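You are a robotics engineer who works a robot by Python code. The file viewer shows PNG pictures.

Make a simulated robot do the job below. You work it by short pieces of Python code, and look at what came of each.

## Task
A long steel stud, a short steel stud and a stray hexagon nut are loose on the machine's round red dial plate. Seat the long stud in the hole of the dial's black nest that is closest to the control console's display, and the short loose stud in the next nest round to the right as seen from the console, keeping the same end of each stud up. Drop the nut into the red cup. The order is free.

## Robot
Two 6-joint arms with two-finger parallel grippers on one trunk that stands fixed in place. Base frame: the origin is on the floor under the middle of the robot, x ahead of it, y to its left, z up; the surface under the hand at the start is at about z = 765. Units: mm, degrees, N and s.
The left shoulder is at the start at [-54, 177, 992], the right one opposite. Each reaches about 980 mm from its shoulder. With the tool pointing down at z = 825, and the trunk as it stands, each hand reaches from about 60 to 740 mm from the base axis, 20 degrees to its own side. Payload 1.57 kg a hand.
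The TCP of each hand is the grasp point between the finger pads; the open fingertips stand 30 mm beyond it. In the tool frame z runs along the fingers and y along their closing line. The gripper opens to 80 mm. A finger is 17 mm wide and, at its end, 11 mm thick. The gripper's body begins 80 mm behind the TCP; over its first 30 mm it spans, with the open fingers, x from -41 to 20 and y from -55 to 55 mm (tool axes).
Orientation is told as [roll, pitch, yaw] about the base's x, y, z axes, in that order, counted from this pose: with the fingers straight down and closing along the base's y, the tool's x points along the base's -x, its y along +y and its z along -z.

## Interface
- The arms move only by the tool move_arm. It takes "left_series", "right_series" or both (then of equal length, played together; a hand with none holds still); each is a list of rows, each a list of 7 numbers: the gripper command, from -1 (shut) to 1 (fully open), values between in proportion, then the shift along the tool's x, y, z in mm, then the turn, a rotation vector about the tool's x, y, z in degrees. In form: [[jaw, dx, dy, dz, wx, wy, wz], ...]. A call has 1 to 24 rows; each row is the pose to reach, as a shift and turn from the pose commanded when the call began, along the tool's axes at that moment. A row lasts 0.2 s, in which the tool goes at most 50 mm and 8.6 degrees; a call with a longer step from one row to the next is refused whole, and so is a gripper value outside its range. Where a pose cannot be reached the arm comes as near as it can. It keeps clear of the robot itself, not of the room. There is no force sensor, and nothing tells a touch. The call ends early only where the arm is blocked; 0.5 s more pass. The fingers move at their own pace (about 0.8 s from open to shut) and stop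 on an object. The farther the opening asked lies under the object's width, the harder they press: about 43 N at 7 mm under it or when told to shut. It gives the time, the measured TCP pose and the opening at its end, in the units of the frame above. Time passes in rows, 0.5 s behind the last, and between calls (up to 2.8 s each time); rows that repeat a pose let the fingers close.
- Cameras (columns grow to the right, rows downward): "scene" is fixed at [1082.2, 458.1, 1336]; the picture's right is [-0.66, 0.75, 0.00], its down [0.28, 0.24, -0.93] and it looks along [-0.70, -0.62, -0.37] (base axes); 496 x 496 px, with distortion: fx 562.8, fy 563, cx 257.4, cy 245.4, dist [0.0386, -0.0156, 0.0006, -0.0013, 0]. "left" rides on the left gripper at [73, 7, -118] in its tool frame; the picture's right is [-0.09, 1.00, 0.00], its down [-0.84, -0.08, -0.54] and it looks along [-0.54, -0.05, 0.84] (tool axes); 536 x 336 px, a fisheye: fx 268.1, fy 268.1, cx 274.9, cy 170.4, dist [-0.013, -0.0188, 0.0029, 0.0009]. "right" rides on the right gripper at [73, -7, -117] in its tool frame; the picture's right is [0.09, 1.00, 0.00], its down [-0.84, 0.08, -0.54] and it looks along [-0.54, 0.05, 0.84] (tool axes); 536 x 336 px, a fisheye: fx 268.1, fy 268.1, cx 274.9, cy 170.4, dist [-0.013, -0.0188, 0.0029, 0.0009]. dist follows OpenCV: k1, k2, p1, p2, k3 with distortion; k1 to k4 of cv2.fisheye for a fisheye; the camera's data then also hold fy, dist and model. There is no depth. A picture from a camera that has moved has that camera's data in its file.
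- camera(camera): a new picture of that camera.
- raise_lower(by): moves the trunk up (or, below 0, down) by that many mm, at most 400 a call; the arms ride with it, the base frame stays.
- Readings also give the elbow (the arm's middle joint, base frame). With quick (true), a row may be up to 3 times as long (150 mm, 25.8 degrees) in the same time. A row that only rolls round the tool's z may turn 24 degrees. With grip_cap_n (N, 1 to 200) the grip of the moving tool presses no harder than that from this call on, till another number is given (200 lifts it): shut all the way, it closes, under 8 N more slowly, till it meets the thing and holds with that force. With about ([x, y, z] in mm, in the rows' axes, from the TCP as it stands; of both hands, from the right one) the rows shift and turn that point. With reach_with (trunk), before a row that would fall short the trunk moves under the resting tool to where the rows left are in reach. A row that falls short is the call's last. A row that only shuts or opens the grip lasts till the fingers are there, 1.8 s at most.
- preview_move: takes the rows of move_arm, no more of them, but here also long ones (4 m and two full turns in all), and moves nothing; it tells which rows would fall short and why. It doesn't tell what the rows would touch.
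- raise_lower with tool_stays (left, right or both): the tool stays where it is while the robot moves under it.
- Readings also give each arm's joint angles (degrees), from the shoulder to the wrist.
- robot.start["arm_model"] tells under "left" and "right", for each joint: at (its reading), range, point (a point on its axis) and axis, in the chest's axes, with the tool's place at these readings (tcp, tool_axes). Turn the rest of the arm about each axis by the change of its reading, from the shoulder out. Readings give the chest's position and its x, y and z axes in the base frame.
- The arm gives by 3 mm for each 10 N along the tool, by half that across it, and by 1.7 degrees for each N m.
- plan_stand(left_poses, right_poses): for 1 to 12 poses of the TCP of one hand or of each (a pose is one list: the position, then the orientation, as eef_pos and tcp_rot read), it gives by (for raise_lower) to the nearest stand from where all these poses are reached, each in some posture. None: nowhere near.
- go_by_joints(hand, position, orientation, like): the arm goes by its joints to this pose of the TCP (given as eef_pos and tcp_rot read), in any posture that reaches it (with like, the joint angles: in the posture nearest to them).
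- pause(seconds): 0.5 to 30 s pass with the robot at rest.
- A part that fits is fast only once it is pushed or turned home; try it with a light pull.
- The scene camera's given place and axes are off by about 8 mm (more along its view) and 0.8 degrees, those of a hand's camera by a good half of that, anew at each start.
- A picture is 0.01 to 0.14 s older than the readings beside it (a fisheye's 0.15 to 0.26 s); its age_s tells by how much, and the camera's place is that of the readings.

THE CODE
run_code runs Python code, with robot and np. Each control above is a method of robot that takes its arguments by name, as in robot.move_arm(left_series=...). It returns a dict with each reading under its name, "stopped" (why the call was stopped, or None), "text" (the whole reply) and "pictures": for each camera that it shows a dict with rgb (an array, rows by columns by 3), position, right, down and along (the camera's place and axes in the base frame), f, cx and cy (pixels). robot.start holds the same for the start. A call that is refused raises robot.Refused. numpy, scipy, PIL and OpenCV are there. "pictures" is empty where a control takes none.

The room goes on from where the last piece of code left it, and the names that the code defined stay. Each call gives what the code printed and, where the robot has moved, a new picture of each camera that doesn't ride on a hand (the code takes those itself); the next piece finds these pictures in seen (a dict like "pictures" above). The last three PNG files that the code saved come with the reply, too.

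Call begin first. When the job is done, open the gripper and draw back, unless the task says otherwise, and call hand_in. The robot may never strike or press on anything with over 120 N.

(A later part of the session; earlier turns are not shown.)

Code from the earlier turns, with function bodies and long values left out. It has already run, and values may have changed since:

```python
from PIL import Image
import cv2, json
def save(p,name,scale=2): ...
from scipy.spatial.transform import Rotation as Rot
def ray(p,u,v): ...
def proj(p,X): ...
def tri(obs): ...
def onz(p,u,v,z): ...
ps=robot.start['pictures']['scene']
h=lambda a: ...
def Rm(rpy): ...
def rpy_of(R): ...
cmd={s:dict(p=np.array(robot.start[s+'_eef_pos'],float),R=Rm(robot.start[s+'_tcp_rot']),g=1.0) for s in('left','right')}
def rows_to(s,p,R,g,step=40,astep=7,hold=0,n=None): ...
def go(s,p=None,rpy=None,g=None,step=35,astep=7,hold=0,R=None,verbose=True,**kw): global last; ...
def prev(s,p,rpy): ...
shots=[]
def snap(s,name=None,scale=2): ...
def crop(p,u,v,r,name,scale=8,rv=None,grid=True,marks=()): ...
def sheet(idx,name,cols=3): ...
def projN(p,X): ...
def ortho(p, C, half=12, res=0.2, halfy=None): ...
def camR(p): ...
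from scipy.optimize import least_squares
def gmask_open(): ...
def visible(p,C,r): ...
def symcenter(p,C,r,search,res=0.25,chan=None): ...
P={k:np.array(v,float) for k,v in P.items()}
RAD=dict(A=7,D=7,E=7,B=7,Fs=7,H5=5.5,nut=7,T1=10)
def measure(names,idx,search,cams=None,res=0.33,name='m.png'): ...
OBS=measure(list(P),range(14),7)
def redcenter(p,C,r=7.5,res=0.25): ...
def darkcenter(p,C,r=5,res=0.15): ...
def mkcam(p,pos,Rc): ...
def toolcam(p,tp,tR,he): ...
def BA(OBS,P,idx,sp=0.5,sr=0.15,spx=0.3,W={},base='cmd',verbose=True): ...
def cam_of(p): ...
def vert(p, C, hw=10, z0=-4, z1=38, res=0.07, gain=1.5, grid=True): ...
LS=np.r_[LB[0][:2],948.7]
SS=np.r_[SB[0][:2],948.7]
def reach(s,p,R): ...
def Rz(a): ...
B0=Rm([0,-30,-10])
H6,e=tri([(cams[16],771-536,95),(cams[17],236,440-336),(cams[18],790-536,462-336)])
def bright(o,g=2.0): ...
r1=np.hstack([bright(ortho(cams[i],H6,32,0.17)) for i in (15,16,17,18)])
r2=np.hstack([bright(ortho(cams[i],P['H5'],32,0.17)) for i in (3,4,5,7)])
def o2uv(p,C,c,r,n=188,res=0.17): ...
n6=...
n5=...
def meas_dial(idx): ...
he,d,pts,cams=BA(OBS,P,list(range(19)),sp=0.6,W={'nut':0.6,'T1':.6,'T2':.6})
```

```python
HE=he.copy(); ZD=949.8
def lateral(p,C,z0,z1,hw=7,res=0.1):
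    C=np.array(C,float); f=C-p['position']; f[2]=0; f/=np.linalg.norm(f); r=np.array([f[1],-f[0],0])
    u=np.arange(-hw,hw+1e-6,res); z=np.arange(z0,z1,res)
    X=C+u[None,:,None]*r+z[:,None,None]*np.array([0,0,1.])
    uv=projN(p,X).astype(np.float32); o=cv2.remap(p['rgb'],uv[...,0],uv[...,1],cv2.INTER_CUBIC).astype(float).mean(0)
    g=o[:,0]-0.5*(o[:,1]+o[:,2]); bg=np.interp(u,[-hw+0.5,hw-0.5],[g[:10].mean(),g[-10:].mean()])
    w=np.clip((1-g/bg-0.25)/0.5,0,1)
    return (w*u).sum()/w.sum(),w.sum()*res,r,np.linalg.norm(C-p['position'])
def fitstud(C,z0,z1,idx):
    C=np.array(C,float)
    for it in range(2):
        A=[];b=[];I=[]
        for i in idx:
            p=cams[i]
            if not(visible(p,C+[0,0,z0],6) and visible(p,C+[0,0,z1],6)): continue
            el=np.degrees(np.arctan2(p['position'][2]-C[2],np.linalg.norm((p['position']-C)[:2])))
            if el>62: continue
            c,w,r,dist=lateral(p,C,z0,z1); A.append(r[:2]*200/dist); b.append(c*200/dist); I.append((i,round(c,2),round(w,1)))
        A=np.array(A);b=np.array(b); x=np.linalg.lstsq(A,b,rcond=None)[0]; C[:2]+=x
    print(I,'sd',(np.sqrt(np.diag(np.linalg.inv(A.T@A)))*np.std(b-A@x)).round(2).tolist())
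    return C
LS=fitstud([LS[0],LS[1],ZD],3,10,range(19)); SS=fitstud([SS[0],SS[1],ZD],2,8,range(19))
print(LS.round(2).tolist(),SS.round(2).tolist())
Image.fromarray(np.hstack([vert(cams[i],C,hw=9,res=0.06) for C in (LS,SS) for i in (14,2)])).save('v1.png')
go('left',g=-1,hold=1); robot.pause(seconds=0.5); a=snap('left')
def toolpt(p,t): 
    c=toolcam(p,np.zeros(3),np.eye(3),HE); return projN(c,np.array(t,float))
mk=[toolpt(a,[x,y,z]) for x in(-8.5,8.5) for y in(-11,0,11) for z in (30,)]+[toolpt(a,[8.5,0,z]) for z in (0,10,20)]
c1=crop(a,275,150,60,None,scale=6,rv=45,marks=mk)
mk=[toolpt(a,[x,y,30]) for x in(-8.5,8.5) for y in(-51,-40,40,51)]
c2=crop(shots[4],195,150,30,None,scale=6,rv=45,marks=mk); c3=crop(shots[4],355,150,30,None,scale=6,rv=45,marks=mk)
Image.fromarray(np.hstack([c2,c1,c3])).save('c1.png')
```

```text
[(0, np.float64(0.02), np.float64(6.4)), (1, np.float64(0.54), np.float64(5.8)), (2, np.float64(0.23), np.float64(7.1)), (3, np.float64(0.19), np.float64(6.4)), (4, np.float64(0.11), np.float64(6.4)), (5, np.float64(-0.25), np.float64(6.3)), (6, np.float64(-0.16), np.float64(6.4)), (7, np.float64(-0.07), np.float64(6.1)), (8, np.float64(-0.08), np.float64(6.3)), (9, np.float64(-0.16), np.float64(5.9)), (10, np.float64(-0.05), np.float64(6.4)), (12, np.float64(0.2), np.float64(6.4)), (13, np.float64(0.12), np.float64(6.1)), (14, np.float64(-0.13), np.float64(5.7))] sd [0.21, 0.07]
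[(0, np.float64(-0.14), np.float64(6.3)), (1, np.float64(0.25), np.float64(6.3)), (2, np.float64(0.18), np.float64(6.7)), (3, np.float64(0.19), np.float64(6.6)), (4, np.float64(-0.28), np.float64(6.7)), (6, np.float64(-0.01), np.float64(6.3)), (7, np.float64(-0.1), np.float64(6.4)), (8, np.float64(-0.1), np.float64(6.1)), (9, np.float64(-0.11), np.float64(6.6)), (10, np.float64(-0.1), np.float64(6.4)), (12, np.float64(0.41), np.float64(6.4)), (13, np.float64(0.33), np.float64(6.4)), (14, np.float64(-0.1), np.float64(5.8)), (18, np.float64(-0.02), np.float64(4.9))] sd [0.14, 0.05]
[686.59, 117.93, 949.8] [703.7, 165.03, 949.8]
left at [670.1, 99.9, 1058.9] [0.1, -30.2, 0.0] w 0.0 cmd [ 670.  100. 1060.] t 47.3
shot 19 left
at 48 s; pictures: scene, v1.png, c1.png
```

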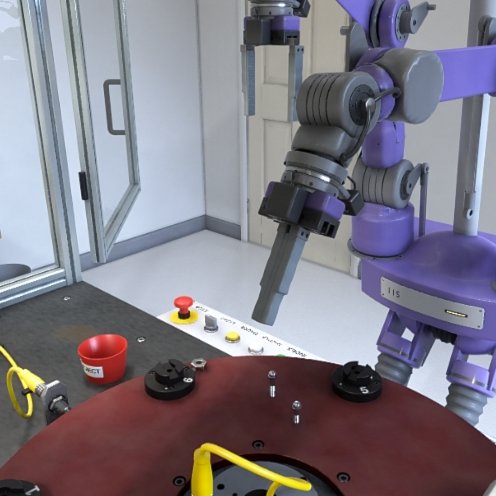

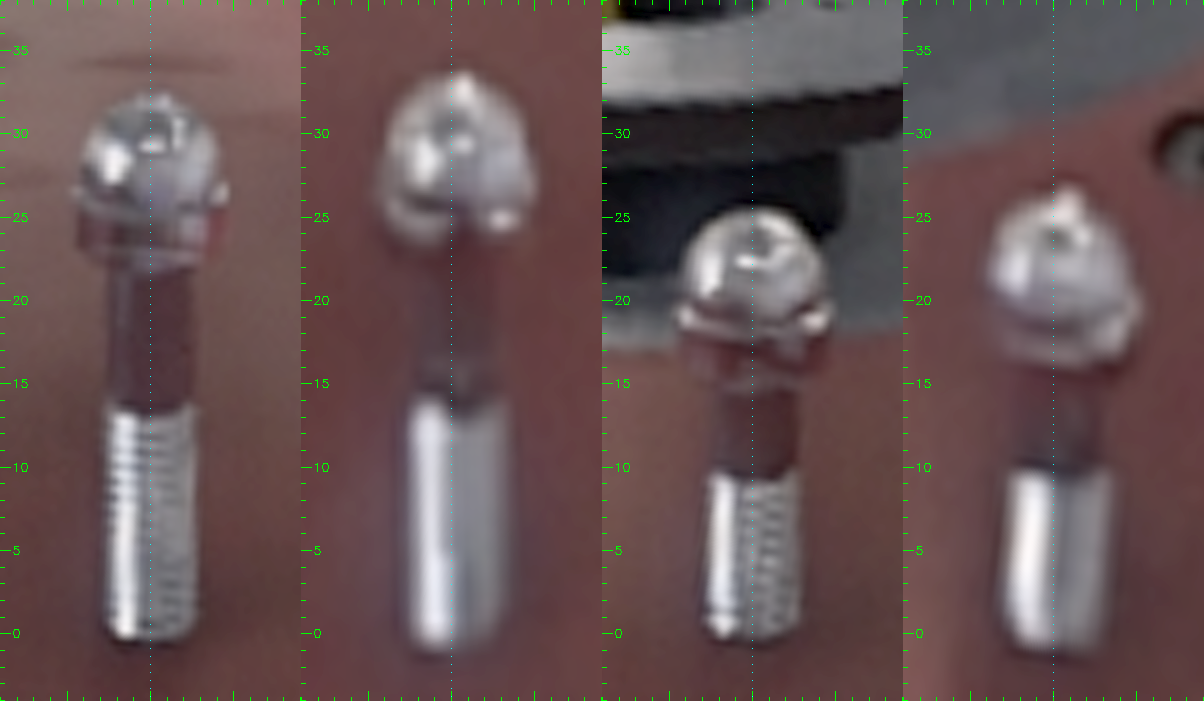

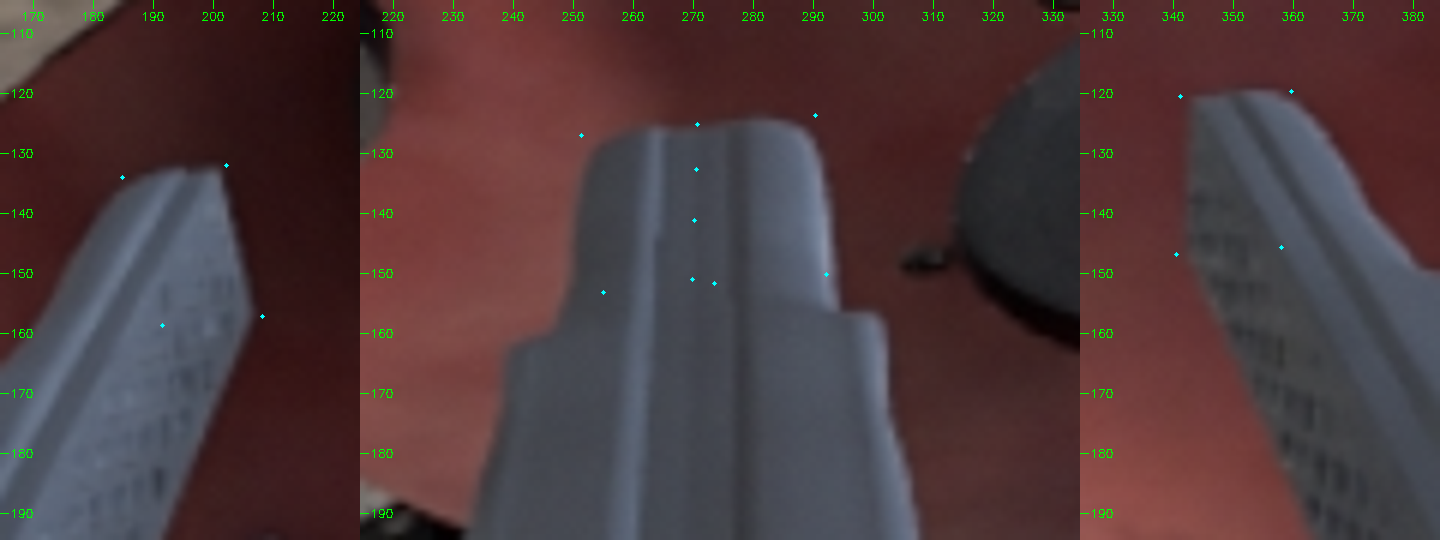

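```python
sc=snap('scene'); 
SO={'H5':(356.3,372),'H6':(169,370),'nut':(198.5,362),'A':(258,444),'D':(343,477.5),'B':(179,481),'T1':(140.7,339.5),'T2':(66.5,298),'d5b':(340.3,383.7),'d6b':(165.7,388)}
P['Lball']=LS+[0,0,28]; P['Sball']=SS+[0,0,21.5]
SO['Lball']=(271.7,373.7); SO['Sball']=(296.2,404.2)
def scam(p,x): return mkcam(p,ps['position']+x[:3],Rot.from_rotvec(x[3:],degrees=True).as_matrix()@Rot.from_matrix(camR(ps)).as_matrix())
WS={'T1':0.3,'T2':0.2,'B':0.5}
def fit_scene():
    def res(x):
        c=scam(sc,x); return np.concatenate([x[:3]/10,x[3:]/1]+[(projN(c,P[k])-SO[k])/0.3*WS.get(k,1) for k in SO])
    so=least_squares(res,np.zeros(6),loss='soft_l1'); c=scam(sc,so.x)
    with np.printoptions(precision=2):
        print(so.x)
        for k in SO: print(k,np.array(SO[k]),projN(c,P[k])-SO[k])
    return so.x
SX=fit_scene(); c=scam(sc,SX)
for k in('A','B','D'): SO[k]=redcenter(c,P[k])[1]
for k in('H5','H6'): SO[k]=darkcenter(c,P[k],r=4.6)[1]
SX=fit_scene(); c=scam(sc,SX)
def tp(t,s='left'): return cmd[s]['p']+cmd[s]['R']@np.array(t,float)
mk=[projN(c,tp([x,y,30])) for x in(-8.5,8.5) for y in(-11,0,11)]
crop(sc,275,295,40,'c1.png',scale=10,marks=mk)
crop(sc,270,392,125,'c2.png',scale=6,rv=45,marks=[projN(c,P[k]) for k in P]+[projN(c,LS),projN(c,SS)])
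```

```text
shot 20 scene
[ 2.41 -9.99  3.69  0.55 -0.4   0.18]
H5 [356.3 372. ] [ 0.02 -0.15]
H6 [169 370] [-0.14 -0.05]
nut [198.5 362. ] [-0.18 -0.54]
A [258 444] [-0.29  0.08]
D [343.  477.5] [-0.   -0.22]
B [179 481] [1.63 1.59]
T1 [140.7 339.5] [76.43 40.47]
T2 [ 66.5 298. ] [72.43 39.13]
d5b [340.3 383.7] [-0.94  0.19]
d6b [165.7 388. ] [ 0.03 -0.15]
Lball [271.7 373.7] [ 0.42 -0.  ]
Sball [296.2 404.2] [0.26 0.42]
[ 2.55 -7.8   0.48  0.26 -0.23  0.27]
H5 [356.54 372.06] [-0.05 -0.2 ]
H6 [169.06 370.12] [-0.21 -0.06]
nut [198.5 362. ] [-0.11 -0.27]
A [257.65 443.99] [-0.02 -0.12]
D [343.08 476.9 ] [-0.07  0.01]
B [179.51 480.67] [0.82 1.55]
T1 [140.7 339.5] [76.85 41.54]
T2 [ 66.5 298. ] [72.93 40.44]
d5b [340.3 383.7] [-0.8  0.2]
d6b [165.7 388. ] [-0.01 -0.09]
Lball [271.7 373.7] [ 0.43 -0.04]
Sball [296.2 404.2] [0.24 0.23]
at 48 s; pictures: c1.png, c2.png
```

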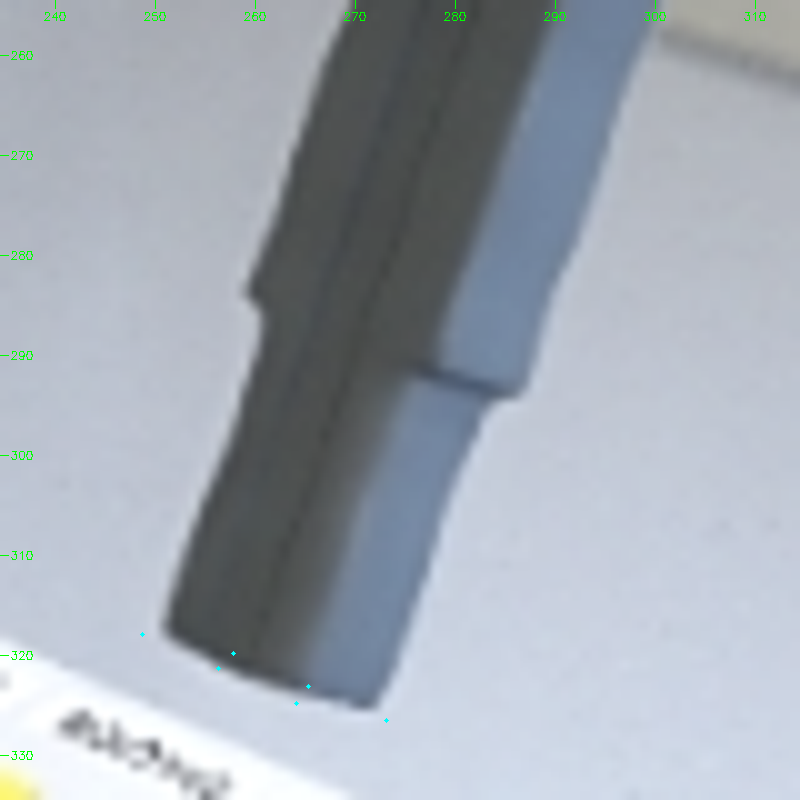

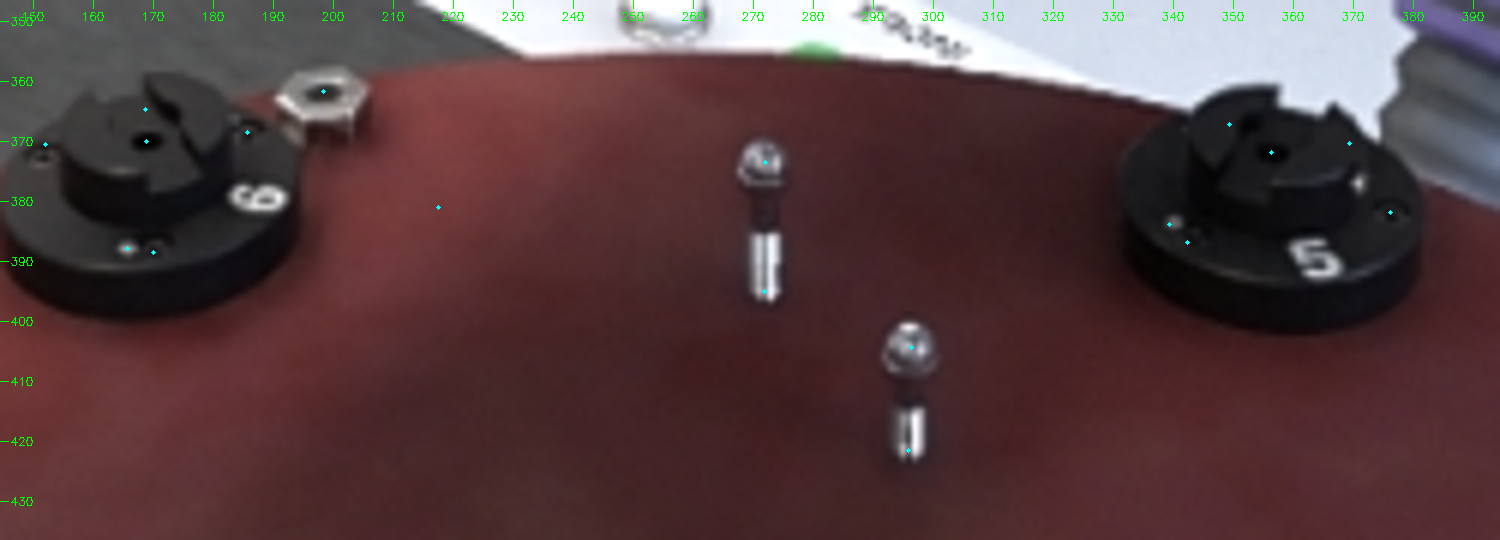

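```python
SO['T2']=SO.pop('T1'); SO.pop('B'); SX=fit_scene(); SC=scam(sc,SX)
def grasp_tcp(S,R,hc,xc):
    return np.array(S)+[0,0,hc]-R@np.array([xc,0,30.])
RL=Rm([0,-30,0])
GL=grasp_tcp(LS,RL,20.5,3); print(GL)
go('left',GL+[0,0,45],R=RL,g=24/40-1,hold=2)
go('left',GL+[0,0,22],step=10); robot.pause(seconds=0.5)
a=snap('left','l1.png'); 
ca=cam_of(a)
crop(a,272,115,60,'c1.png',scale=8,rv=55,marks=[projN(ca,LS+[0,0,z]) for z in(0,14,28)]+[toolpt(a,[x,y,30]) for x in(-8.5,8.5) for y in(-12,12)])
Image.fromarray(np.hstack([bright(ortho(c,C+[0,0,z],8,0.05),1.5) for C,z in((LS,26.3),(SS,19.5)) for c in (ca,cams[18])])).save('o.png')
```

```text
[ 1.23 -5.68 -1.44  0.02 -0.21  0.43]
H5 [356.54 372.06] [ 0.21 -0.23]
H6 [169.06 370.12] [-0.16  0.11]
nut [198.5 362. ] [ 0.05 -0.06]
A [257.65 443.99] [-0.12 -0.12]
D [343.08 476.9 ] [-0.1  -0.08]
T2 [140.7 339.5] [-0.4  -0.25]
d5b [340.3 383.7] [-0.58  0.2 ]
d6b [165.7 388. ] [-0.01  0.05]
Lball [271.7 373.7] [ 0.48 -0.02]
Sball [296.2 404.2] [0.23 0.17]
[674.2 117.9 997.8]
left at [673.2, 117.6, 1043.1] [0.1, -30.2, 0.0] w 24.0 cmd [ 674.2  117.9 1042.8] t 48.6
left at [672.5, 118.6, 1019.5] [0.1, -30.3, 0.0] w 24.0 cmd [ 674.2  117.9 1019.8] t 49.5
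shot 21 left
at 50 s; pictures: scene, l1.png, c1.png, o.png
```

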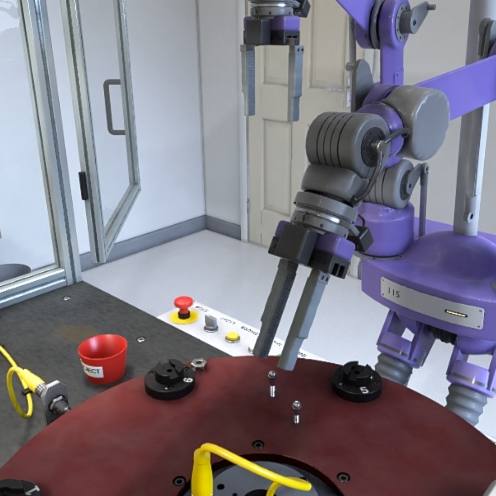

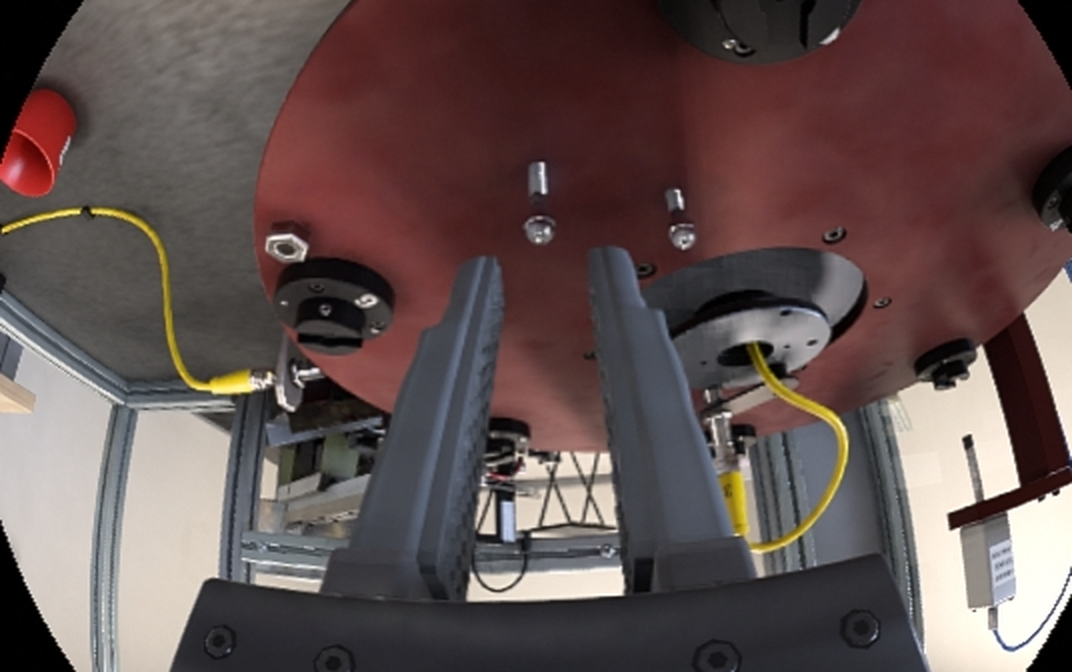

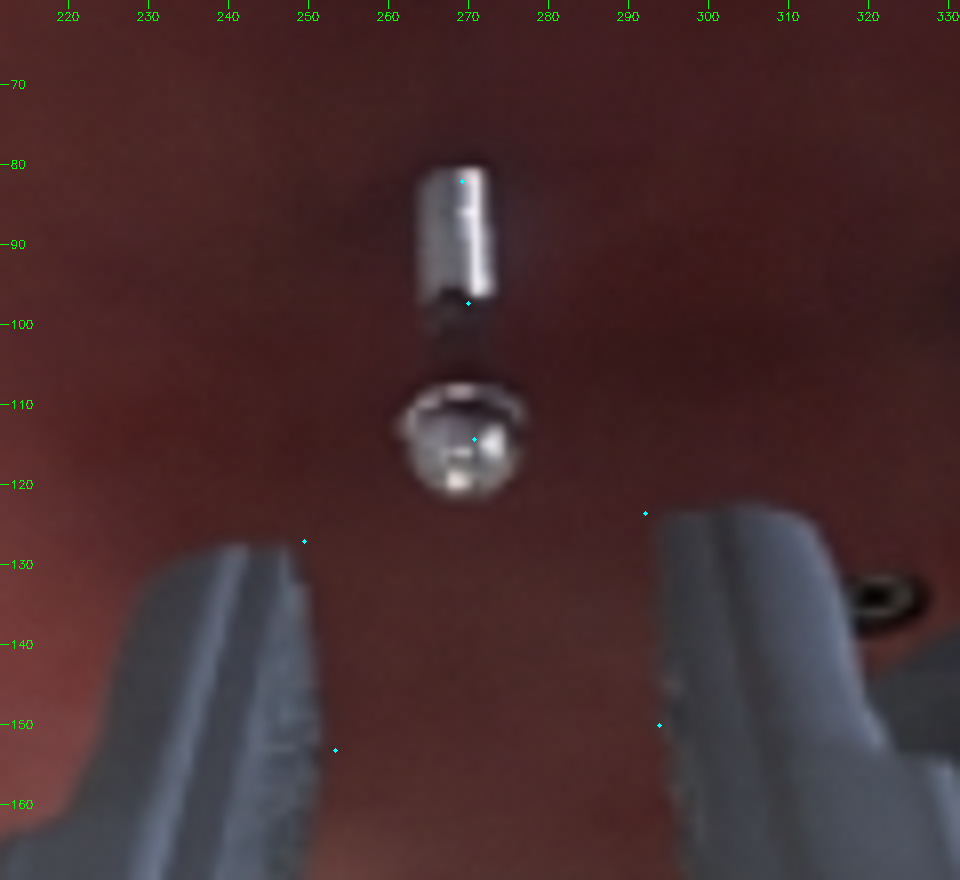

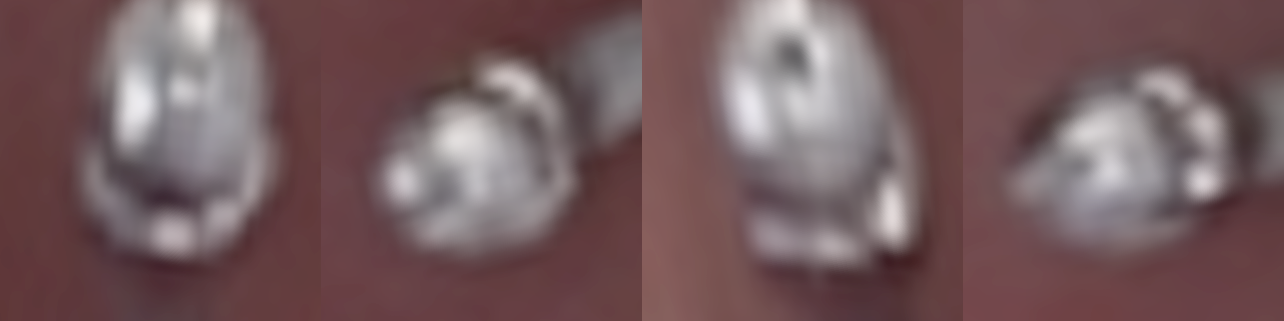

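```python
def brightcenter(p,C,r=3.3,res=0.15):
    C=np.array(C,float)
    for it in range(5):
        o=ortho(p,C,r+0.5,res).astype(float).mean(2); n=o.shape[0]//2
        yy,xx=np.mgrid[-n:n+1,-n:n+1]*res; rr=np.hypot(xx,yy)
        bg=np.median(o[(rr>r-0.5)&(rr<r+.5)]); hi=np.percentile(o[rr<2],80)
        if hi-bg<12: return None
        w=np.clip(((o-bg)/(hi-bg+1e-6)-0.25)/0.35,0,1)*(rr<r)
        C[0]-=(w*yy).sum()/w.sum(); C[1]-=(w*xx).sum()/w.sum()
    return C,projN(p,C),2*np.sqrt(w.sum()*res*res/np.pi)
def gmask(w):
    m=np.zeros((336,536),np.uint8)
    for sgn in(-1,1):
        for (z0,z1,t,xh) in((-5,30,12,9),(-80,-5,18,11)):
            q=toolpt(shots[0],[[x,sgn*(w/2+y),z] for x in(-xh,xh) for y in(0,t) for z in np.linspace(z0,z1,5)])
            cv2.fillConvexPoly(m,cv2.convexHull(q.round().astype(np.int32)),1)
    m[270:]=1
    return cv2.dilate(m,np.ones((3,3),np.uint8))
def detect(c,k):
    if k in('A','B','D','E'):
        m=redcenter(c,P[k]); return m if m is not None and 60<m[2]<160 else None
    if k[0]=='H': return darkcenter(c,P[k],r=4.6)
    if k[0]=='d': return brightcenter(c,P[k])
    if k[0]=='s': return symcenter(c,P[k],3.6,2.5,0.2)
    if k=='nut': return symcenter(c,P[k],7,3,0.3)
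def pnp(p,names,extra=[],name='m.png',sp=0.5,sr=0.12,pr=True):
    p['mask']=gmask(p['w']); c=cam_of(p); ob=[]; tiles=[]
    for k in names:
        if not visible(c,P[k],RAD[k]): continue
        m=detect(c,k)
        if m is None or not np.isfinite(m[0]).all() or np.linalg.norm(m[0]-P[k])>3.5: continue
        ob.append((k,P[k],m[1],{'nut':.4,'B':.4,'E':.4}.get(k,.25)))
        t=ortho(c,m[0],9,0.15); t=np.clip(t.astype(float)/max(60,np.percentile(t,99))*255,0,255).astype(np.uint8); cv2.circle(t,(60,60),1,(0,255,0),-1); cv2.putText(t,k,(2,11),cv2.FONT_HERSHEY_SIMPLEX,0.4,(255,255,0),1); tiles.append(t)
    ob+=extra
    def mk(x): return toolcam(p,p['cmdp']+x[:3],Rot.from_rotvec(x[3:],degrees=True).as_matrix()@p['cmdR'],HE)
    def res(x):
        c=mk(x); return np.concatenate([x[:3]/sp,x[3:]/sr]+[(projN(c,X)-uv)/s for k,X,uv,s in ob])
    so=least_squares(res,np.zeros(6),loss='soft_l1',f_scale=1.5); c=mk(so.x); sd=np.sqrt(np.diag(np.linalg.inv(so.jac.T@so.jac)))
    if pr: print('dev',so.x.round(2).tolist(),'sd',sd[:3].round(2).tolist(),{k:(projN(c,X)-uv).round(1).tolist() for k,X,uv,s in ob})
    if name and tiles: Image.fromarray(np.hstack(tiles)).save(name)
    c['tp']=p['cmdp']+so.x[:3]; c['tR']=Rot.from_rotvec(so.x[3:],degrees=True).as_matrix()@p['cmdR']
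    return c
ALL=['A','B','D','E','nut','s6a','s6b','d6a','d6b','s5a','s5b','s5c','d5a','d5b']
c=pnp(a,ALL,name='m1.png'); print('lateral',lateral(c,LS,3,11)[:2],lateral(c,SS,2,8)[:2])
go('left',GL+[0,0,8],step=7); robot.pause(seconds=0.5)
a=snap('left'); c=pnp(a,ALL); print('lateral',lateral(c,LS,3,11)[:2],lateral(c,SS,2,8)[:2])
print('stud axis in tool',c['tR'].T@(LS+[0,0,28.5]-c['tp']))
crop(a,272,125,50,'c1.png',scale=8,rv=45,marks=[projN(c,LS+[0,0,z]) for z in(0,14,28)]+[toolpt(a,[x,y,30]) for x in(-8.5,8.5) for y in(-12,12)])
```

```text
dev [0.11, 0.4, 0.05, 0.11, -0.08, 0.16] sd [0.19, 0.3, 0.21] {'D': [-0.1, 0.3], 'E': [-0.0, 0.0], 'nut': [-0.6, 0.1], 's6a': [-0.1, 0.6], 's6b': [0.3, 0.3], 'd6a': [0.5, -0.5], 'd6b': [-0.0, -0.3], 's5c': [1.2, -1.8], 'd5b': [-1.2, 0.2]}
lateral (np.float64(-0.056069482498864356), np.float64(6.729664503156844)) (np.float64(0.09378606311772605), np.float64(6.263403879716251))
left at [672.9, 119.6, 1005.2] [0.1, -30.2, 0.0] w 24.0 cmd [ 674.2  117.9 1005.8] t 50.9
shot 22 left
dev [0.44, -0.08, -0.63, 0.18, -0.12, 0.26] sd [0.16, 0.18, 0.19] {'D': [0.1, 0.4], 'E': [-0.1, 0.1], 'nut': [-0.3, 0.1], 's6a': [1.7, 0.5], 's6b': [0.3, 0.1], 'd6a': [-0.1, -0.5], 'd6b': [-0.1, -0.3], 'd5b': [-0.2, -0.2]}
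lateral (np.float64(0.17361957123516591), np.float64(6.533527615983113)) (np.float64(0.4870283035745142), np.float64(5.911942195458088))
stud axis in tool [ 3.1 -0.1 29.2]
at 51 s; pictures: scene, m1.png, m.png, c1.png
```

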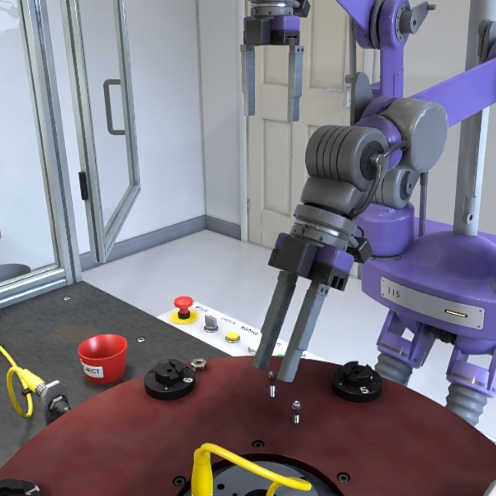

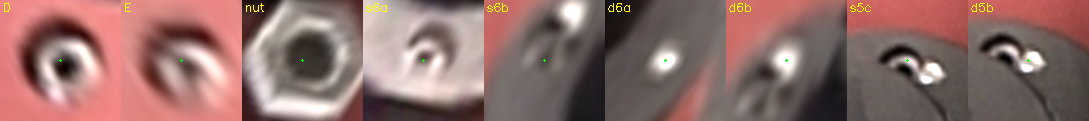

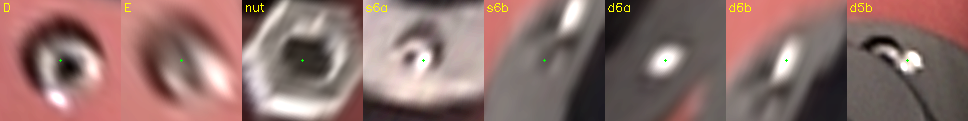

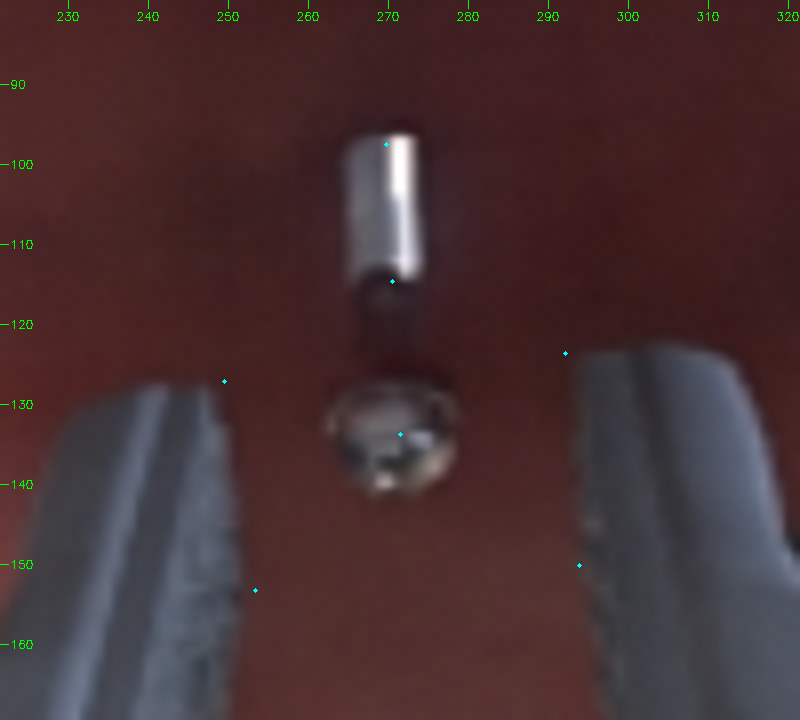

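```python
go('left',GL+[0,-0.4,0],step=4); robot.pause(seconds=0.5)
a=snap('left'); iL0=len(shots)-1; c=pnp(a,['D','E','nut','d6a','d6b','d5b']); print('lateral',lateral(c,LS,3,11)[:2],lateral(c,SS,2,8)[:2])
print('stud axis in tool',c['tR'].T@(LS+[0,0,28.5]-c['tp']))
s0=snap('scene')
c1=crop(a,272,135,40,None,scale=8,rv=45,marks=[projN(c,LS+[0,0,z]) for z in(0,14,28)]+[toolpt(a,[x,y,30]) for x in(-8.5,8.5) for y in(-13,0,13)])
c2=crop(s0,272,375,30,None,scale=12,rv=30)
Image.fromarray(np.hstack([c1,c2])).save('c1.png')
```

```text
left at [673.3, 118.6, 999.4] [0.1, -30.2, 0.0] w 24.0 cmd [674.2 117.5 997.8] t 52.3
shot 23 left
dev [0.09, 0.02, 0.06, 0.23, -0.02, 0.21] sd [0.16, 0.16, 0.18] {'D': [0.3, 0.2], 'E': [0.0, -0.1], 'nut': [-0.4, 0.4], 'd6a': [0.2, -0.2], 'd6b': [0.1, -0.1], 'd5b': [-0.1, -0.0]}
lateral (np.float64(0.4608058712137072), np.float64(6.794913533526945)) (np.float64(0.5795227880676114), np.float64(6.638898866632552))
stud axis in tool [-0.9  0.3 23.1]
shot 24 scene
at 53 s; pictures: scene, m.png, c1.png
```

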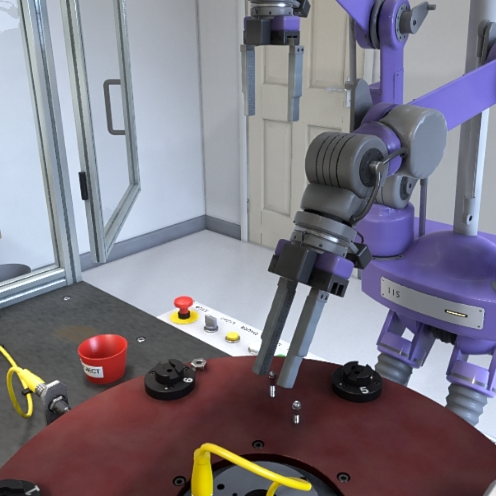

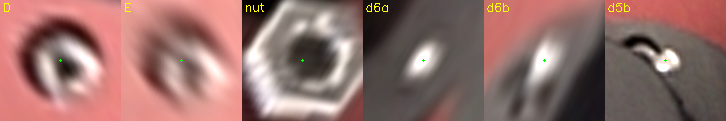

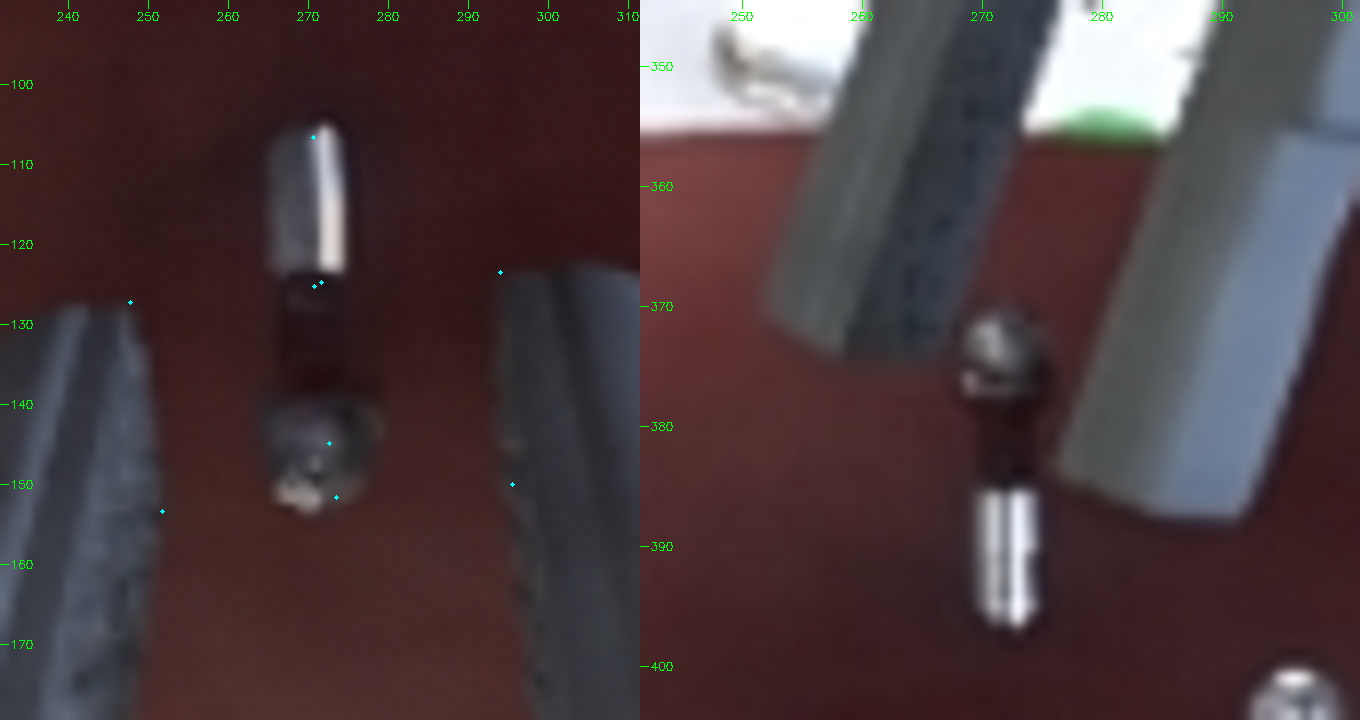

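```python
go('left',g=-1,hold=3,grip_cap_n=15); robot.pause(seconds=0.5)
a=snap('left'); iL1=len(shots)-1; c=pnp(a,['A','D','E','nut','d6a','d6b','d5b'],name=None); print('lateral',lateral(c,LS,3,11)[:2],lateral(c,SS,2,8)[:2])
s0=snap('scene')
c1=crop(a,272,135,40,None,scale=8,rv=45,marks=[projN(c,LS+[0,0,z]) for z in(0,14,28)])
c2=crop(s0,272,375,30,None,scale=12,rv=30)
Image.fromarray(np.hstack([c1,c2])).save('c1.png')
```

```text
left at [673.3, 118.6, 999.6] [0.1, -30.2, 0.0] w 7.6 cmd [674.2 117.5 997.8] t 55.0
shot 25 left
dev [0.17, -0.03, 0.07, 0.25, 0.01, 0.21] sd [0.16, 0.16, 0.19] {'D': [0.3, 0.2], 'E': [0.0, -0.0], 'nut': [-0.3, 0.6], 'd6a': [0.3, -0.0], 'd6b': [-0.1, -0.5], 'd5b': [-0.1, -0.0]}
lateral (np.float64(0.48369491073430865), np.float64(6.617507967758889)) (np.float64(0.6560138658423016), np.float64(6.425114684326338))
shot 26 scene
at 56 s; pictures: scene, c1.png
```

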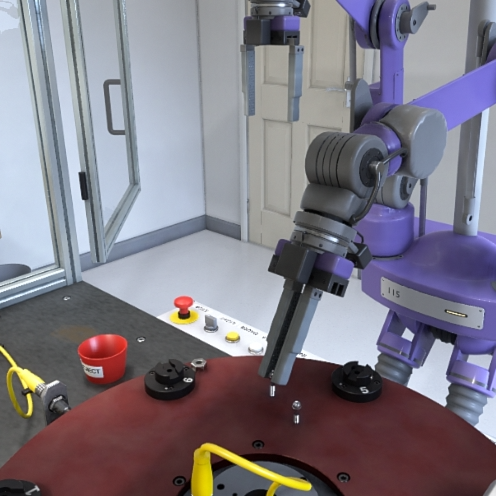

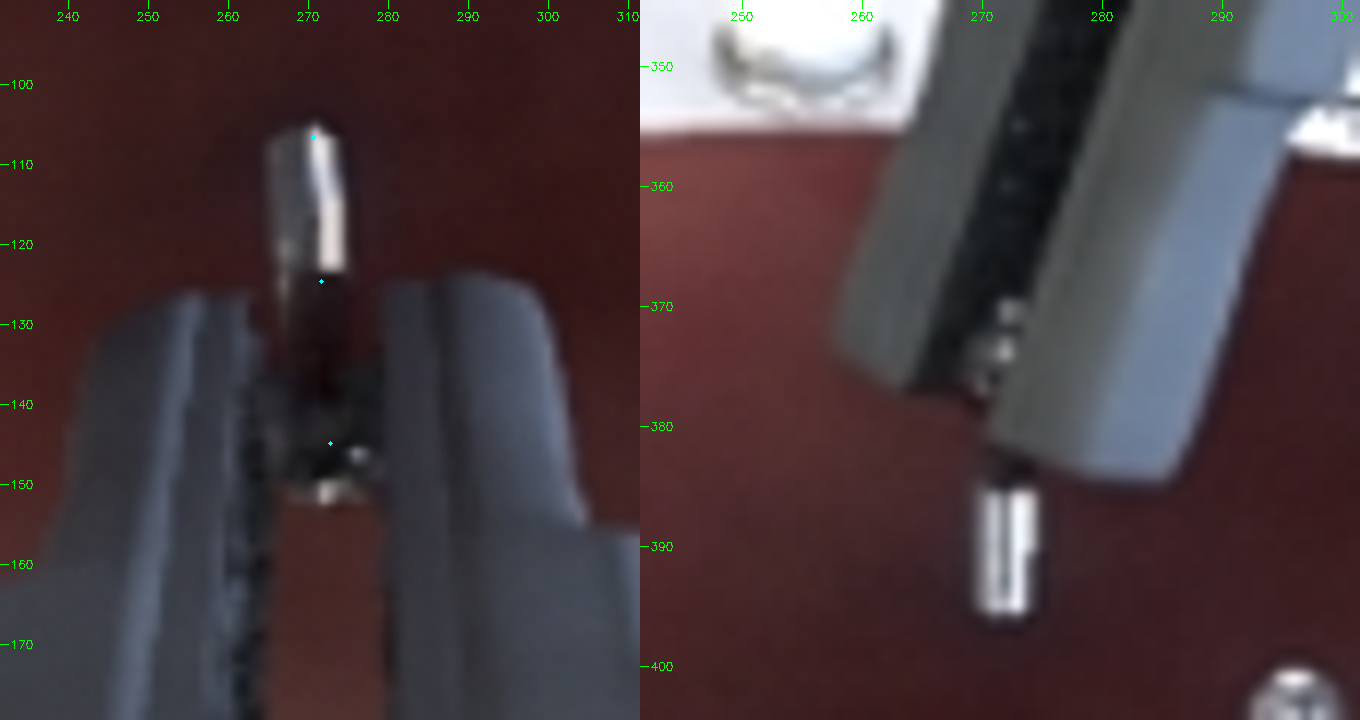

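```python
cL=c
lat=lateral(cL,LS,3,11)
TB=cL['tR'].T@(LS+lat[0]*lat[2]-cL['tp']); print('stud bottom in tool',TB.round(2).tolist())
GLc=cmd['left']['p'].copy(); OFF=GLc-(LS+lat[0]*lat[2])   # commanded TCP minus stud bottom
go('left',GLc+[0,0,10],step=5); go('left',GLc+[0,0,45],step=15)
robot.pause(seconds=0.5); a0=snap('left')
go('left',P['H5']+OFF+[0,0,25],step=20)
go('left',P['H5']+OFF+[0,0,12],step=6); robot.pause(seconds=0.5)
a=snap('left','l1.png'); s0=snap('scene')
c=pnp(a,['H5','s5a','s5b','d5a','A','D','E','nut','d6a','d6b'])
B=c['tp']+c['tR']@TB; print('bottom - hole',(B-P['H5']).round(2).tolist(),'lat',lateral(cam_of(a0),a0['cmdp']+a0['cmdR']@TB,3,11)[:2])
c1=crop(a,272,110,40,None,scale=8,rv=45,marks=[projN(c,B+[0,0,z]) for z in(0,14)]+[projN(c,P['H5']),projN(c,np.r_[B[:2],P['H5'][2]])])
c1=bright(c1,1.6)
c2=bright(crop(s0,356,360,30,None,scale=12,rv=30,marks=[projN(SC,P['H5']+[0,0,z]) for z in(0,12,26)]),1.5)
Image.fromarray(np.hstack([c1,c2])).save('c1.png')
```

```text
stud bottom in tool [13.44, -0.31, 47.72]
left at [672.1, 118.3, 1006.1] [0.1, -30.2, 0.0] w 7.6 cmd [ 674.2  117.5 1007.8] t 56.3
left at [671.8, 117.2, 1042.7] [0.1, -30.2, 0.0] w 7.6 cmd [ 674.2  117.5 1042.8] t 57.3
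shot 27 left
left at [599.1, 178.9, 1041.7] [0.1, -30.2, 0.0] w 7.6 cmd [ 599.4  178.6 1042.6] t 59.4
left at [599.3, 178.3, 1029.6] [0.1, -30.2, 0.0] w 7.6 cmd [ 599.4  178.6 1029.6] t 60.3
shot 28 left
shot 29 scene
dev [0.0, 0.13, -0.0, 0.18, 0.03, 0.09] sd [0.21, 0.13, 0.26] {'H5': [0.0, -0.0], 's5a': [0.0, 0.3], 's5b': [0.1, -0.2], 'd5a': [-0.3, 0.1], 'D': [0.1, -0.0], 'E': [0.2, 0.1], 'nut': [-0.5, 0.3], 'd6a': [0.1, -0.1], 'd6b': [0.1, -0.2]}
bottom - hole [-0.19, 0.08, 11.92] lat (np.float64(0.20678246352159085), np.float64(5.950004768607483))
at 61 s; pictures: scene, l1.png, m.png, c1.png
```

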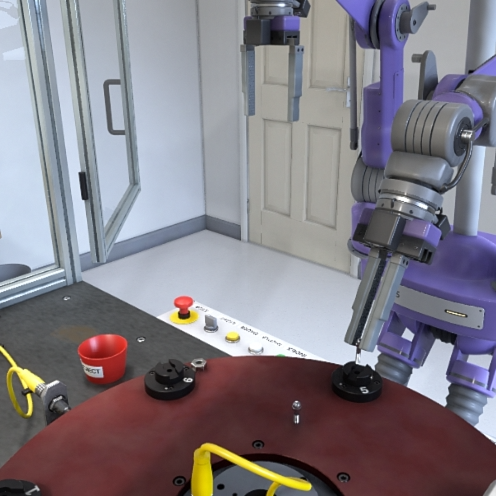

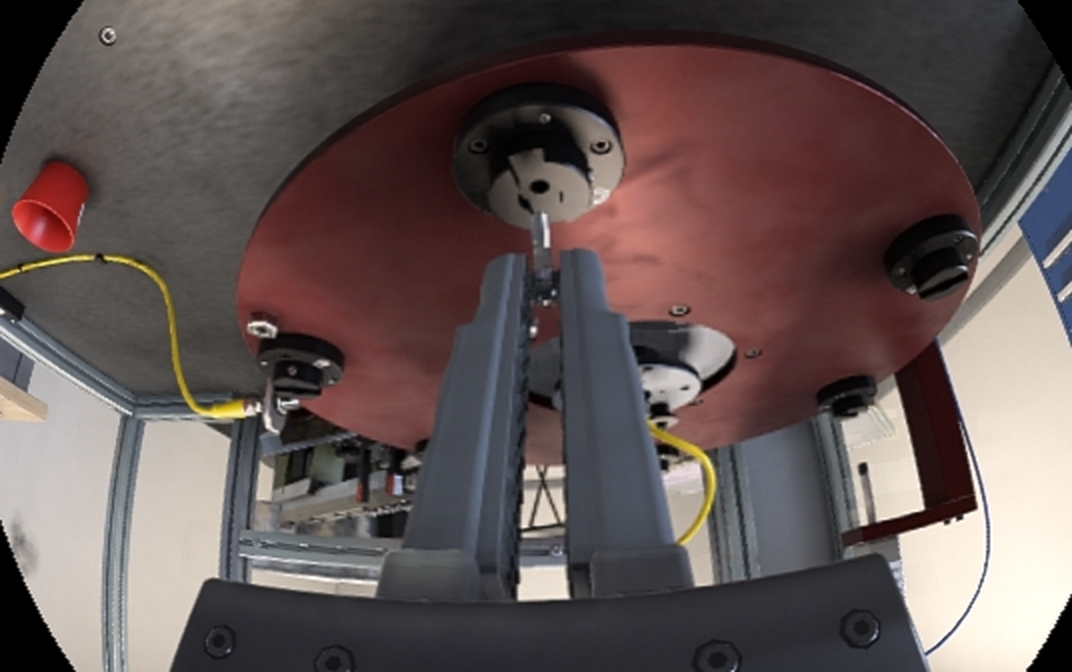

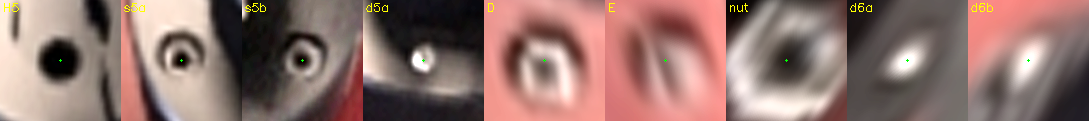

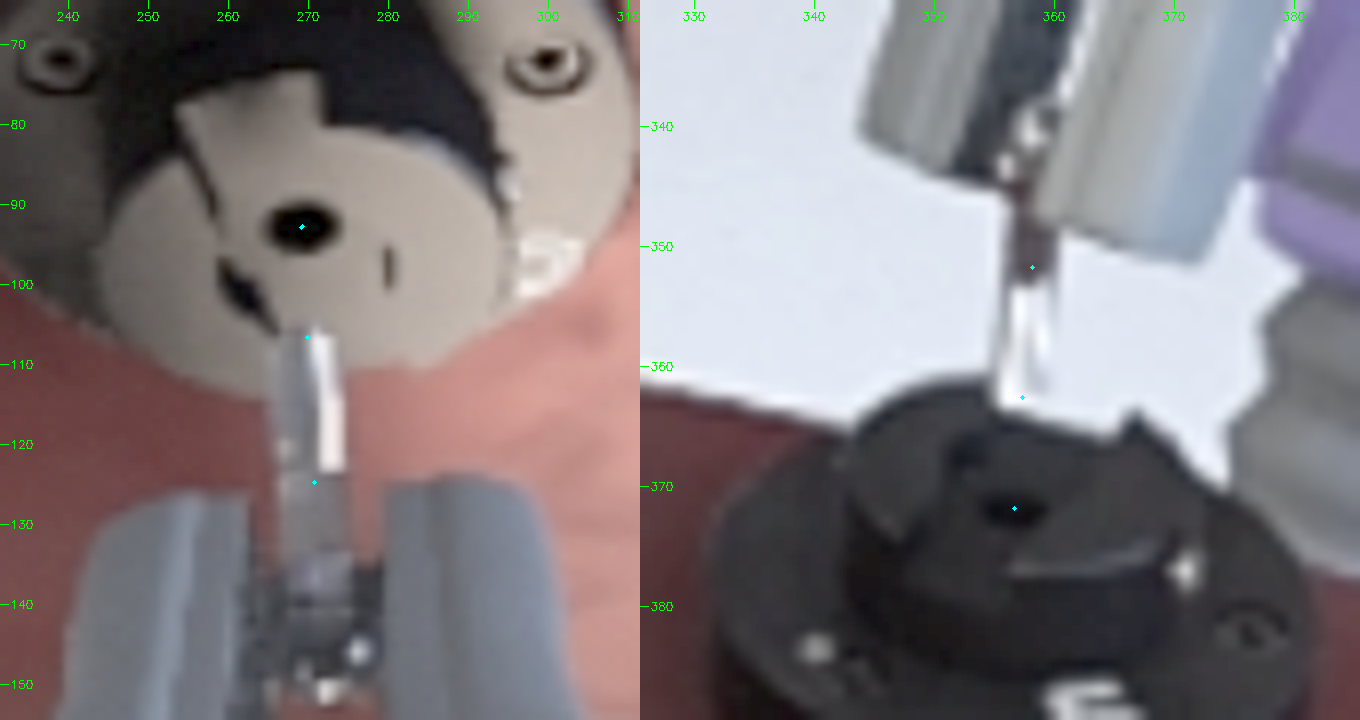

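```python
def look(Hk,names,su,sv,z=(0,14)):
    robot.pause(seconds=0.5)
    a=snap('left'); s0=snap('scene')
    c=pnp(a,names,name=None)
    B=c['tp']+c['tR']@TB; print('bottom - hole',(B-P[Hk]).round(2).tolist())
    ring=[projN(c,P[Hk]+[3.05*np.cos(t),3.05*np.sin(t),0]) for t in np.arange(8)*np.pi/4]
    c1=bright(crop(a,271,115,30,None,scale=12,rv=30,marks=[projN(c,B+[0,0,q]) for q in z]+ring),1.6)
    c2=bright(crop(s0,su,sv,24,None,scale=15,rv=24,marks=[projN(SC,P[Hk]+[0,0,q]) for q in(0,8,16)]),1.5)
    Image.fromarray(np.hstack([c1,c2])).save('c1.png')
    return a,c,B,s0
N5=['s5a','s5b','d5a','A','D','E','nut','d6a','d6b']
go('left',P['H5']+OFF+[0.1,0,2.5],step=3)
a,c,B,s0=look('H5',N5,356,364)
```

```text
left at [598.3, 179.2, 1019.6] [0.1, -30.2, 0.0] w 7.6 cmd [ 599.5  178.6 1020.1] t 61.9
shot 30 left
shot 31 scene
dev [-0.09, 0.32, 0.12, 0.09, -0.03, 0.05] sd [0.24, 0.14, 0.27] {'s5a': [-0.0, 0.1], 's5b': [-0.0, -0.2], 'D': [0.1, 0.0], 'nut': [-0.1, 0.3], 'd6a': [0.1, -0.4], 'd6b': [-0.0, 0.2]}
bottom - hole [-0.12, 0.17, 2.56]
at 62 s; pictures: scene, c1.png
```

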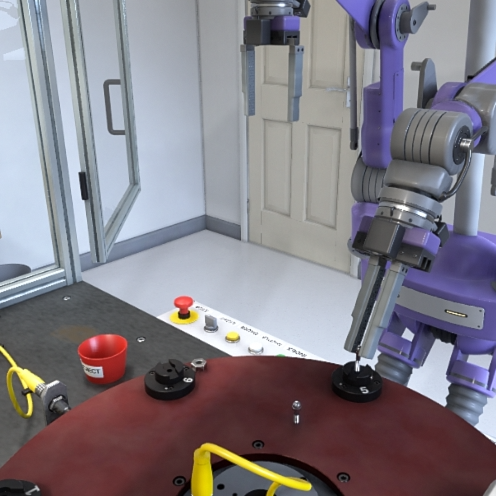

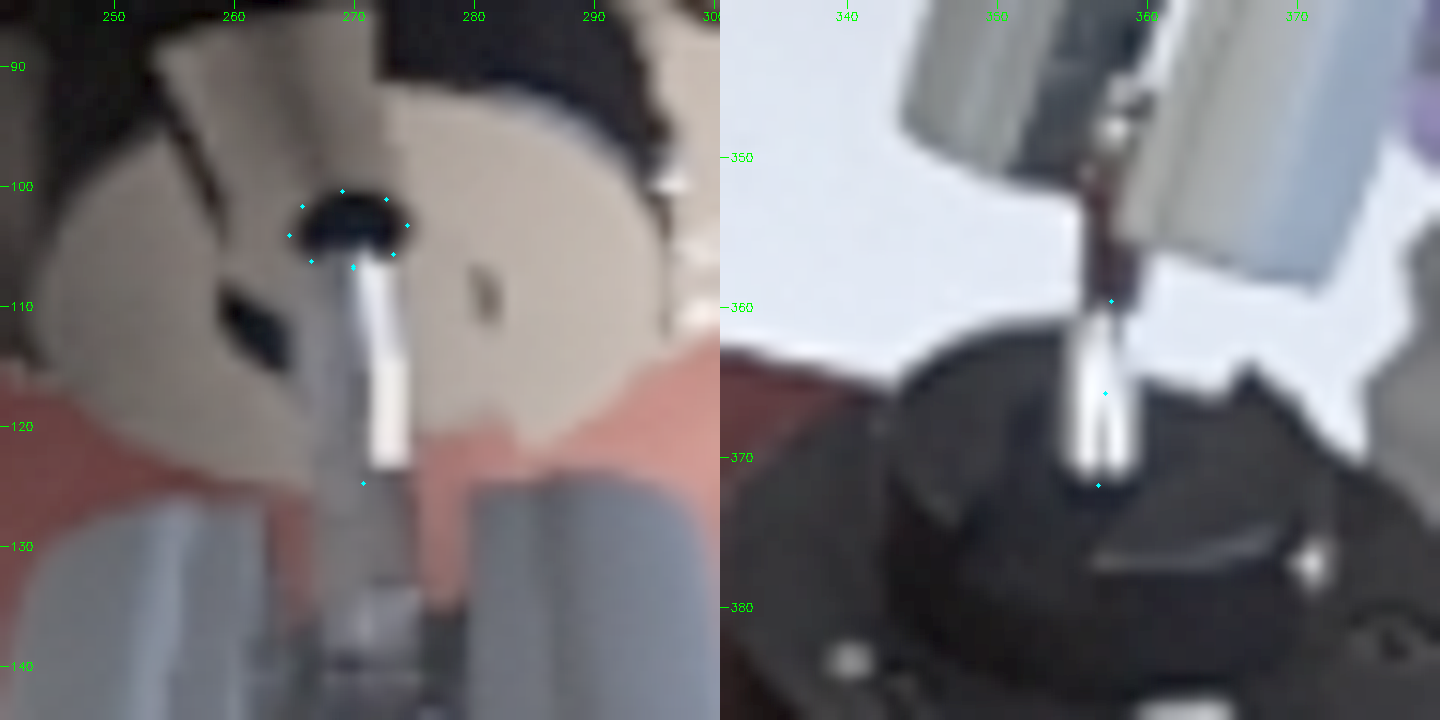

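```python
go('left',P['H5']+OFF+[0.15,0,-2.5],step=1.5)
a,c,B,s0=look('H5',N5,356,364)
```

```text
left at [597.9, 178.3, 1013.9] [0.1, -30.2, 0.0] w 7.6 cmd [ 599.6  178.6 1015.1] t 63.6
shot 32 left
shot 33 scene
dev [-0.65, 0.43, -0.02, 0.08, 0.01, 0.05] sd [0.25, 0.15, 0.27] {'s5a': [0.9, -1.6], 's5b': [0.0, 0.1], 'd5a': [-0.6, 0.3], 'D': [-0.0, 0.1], 'E': [0.2, 0.0], 'nut': [-0.5, -0.0], 'd6a': [-0.0, -0.5], 'd6b': [0.1, 0.3]}
bottom - hole [-0.67, 0.28, -2.59]
at 64 s; pictures: scene, c1.png
```

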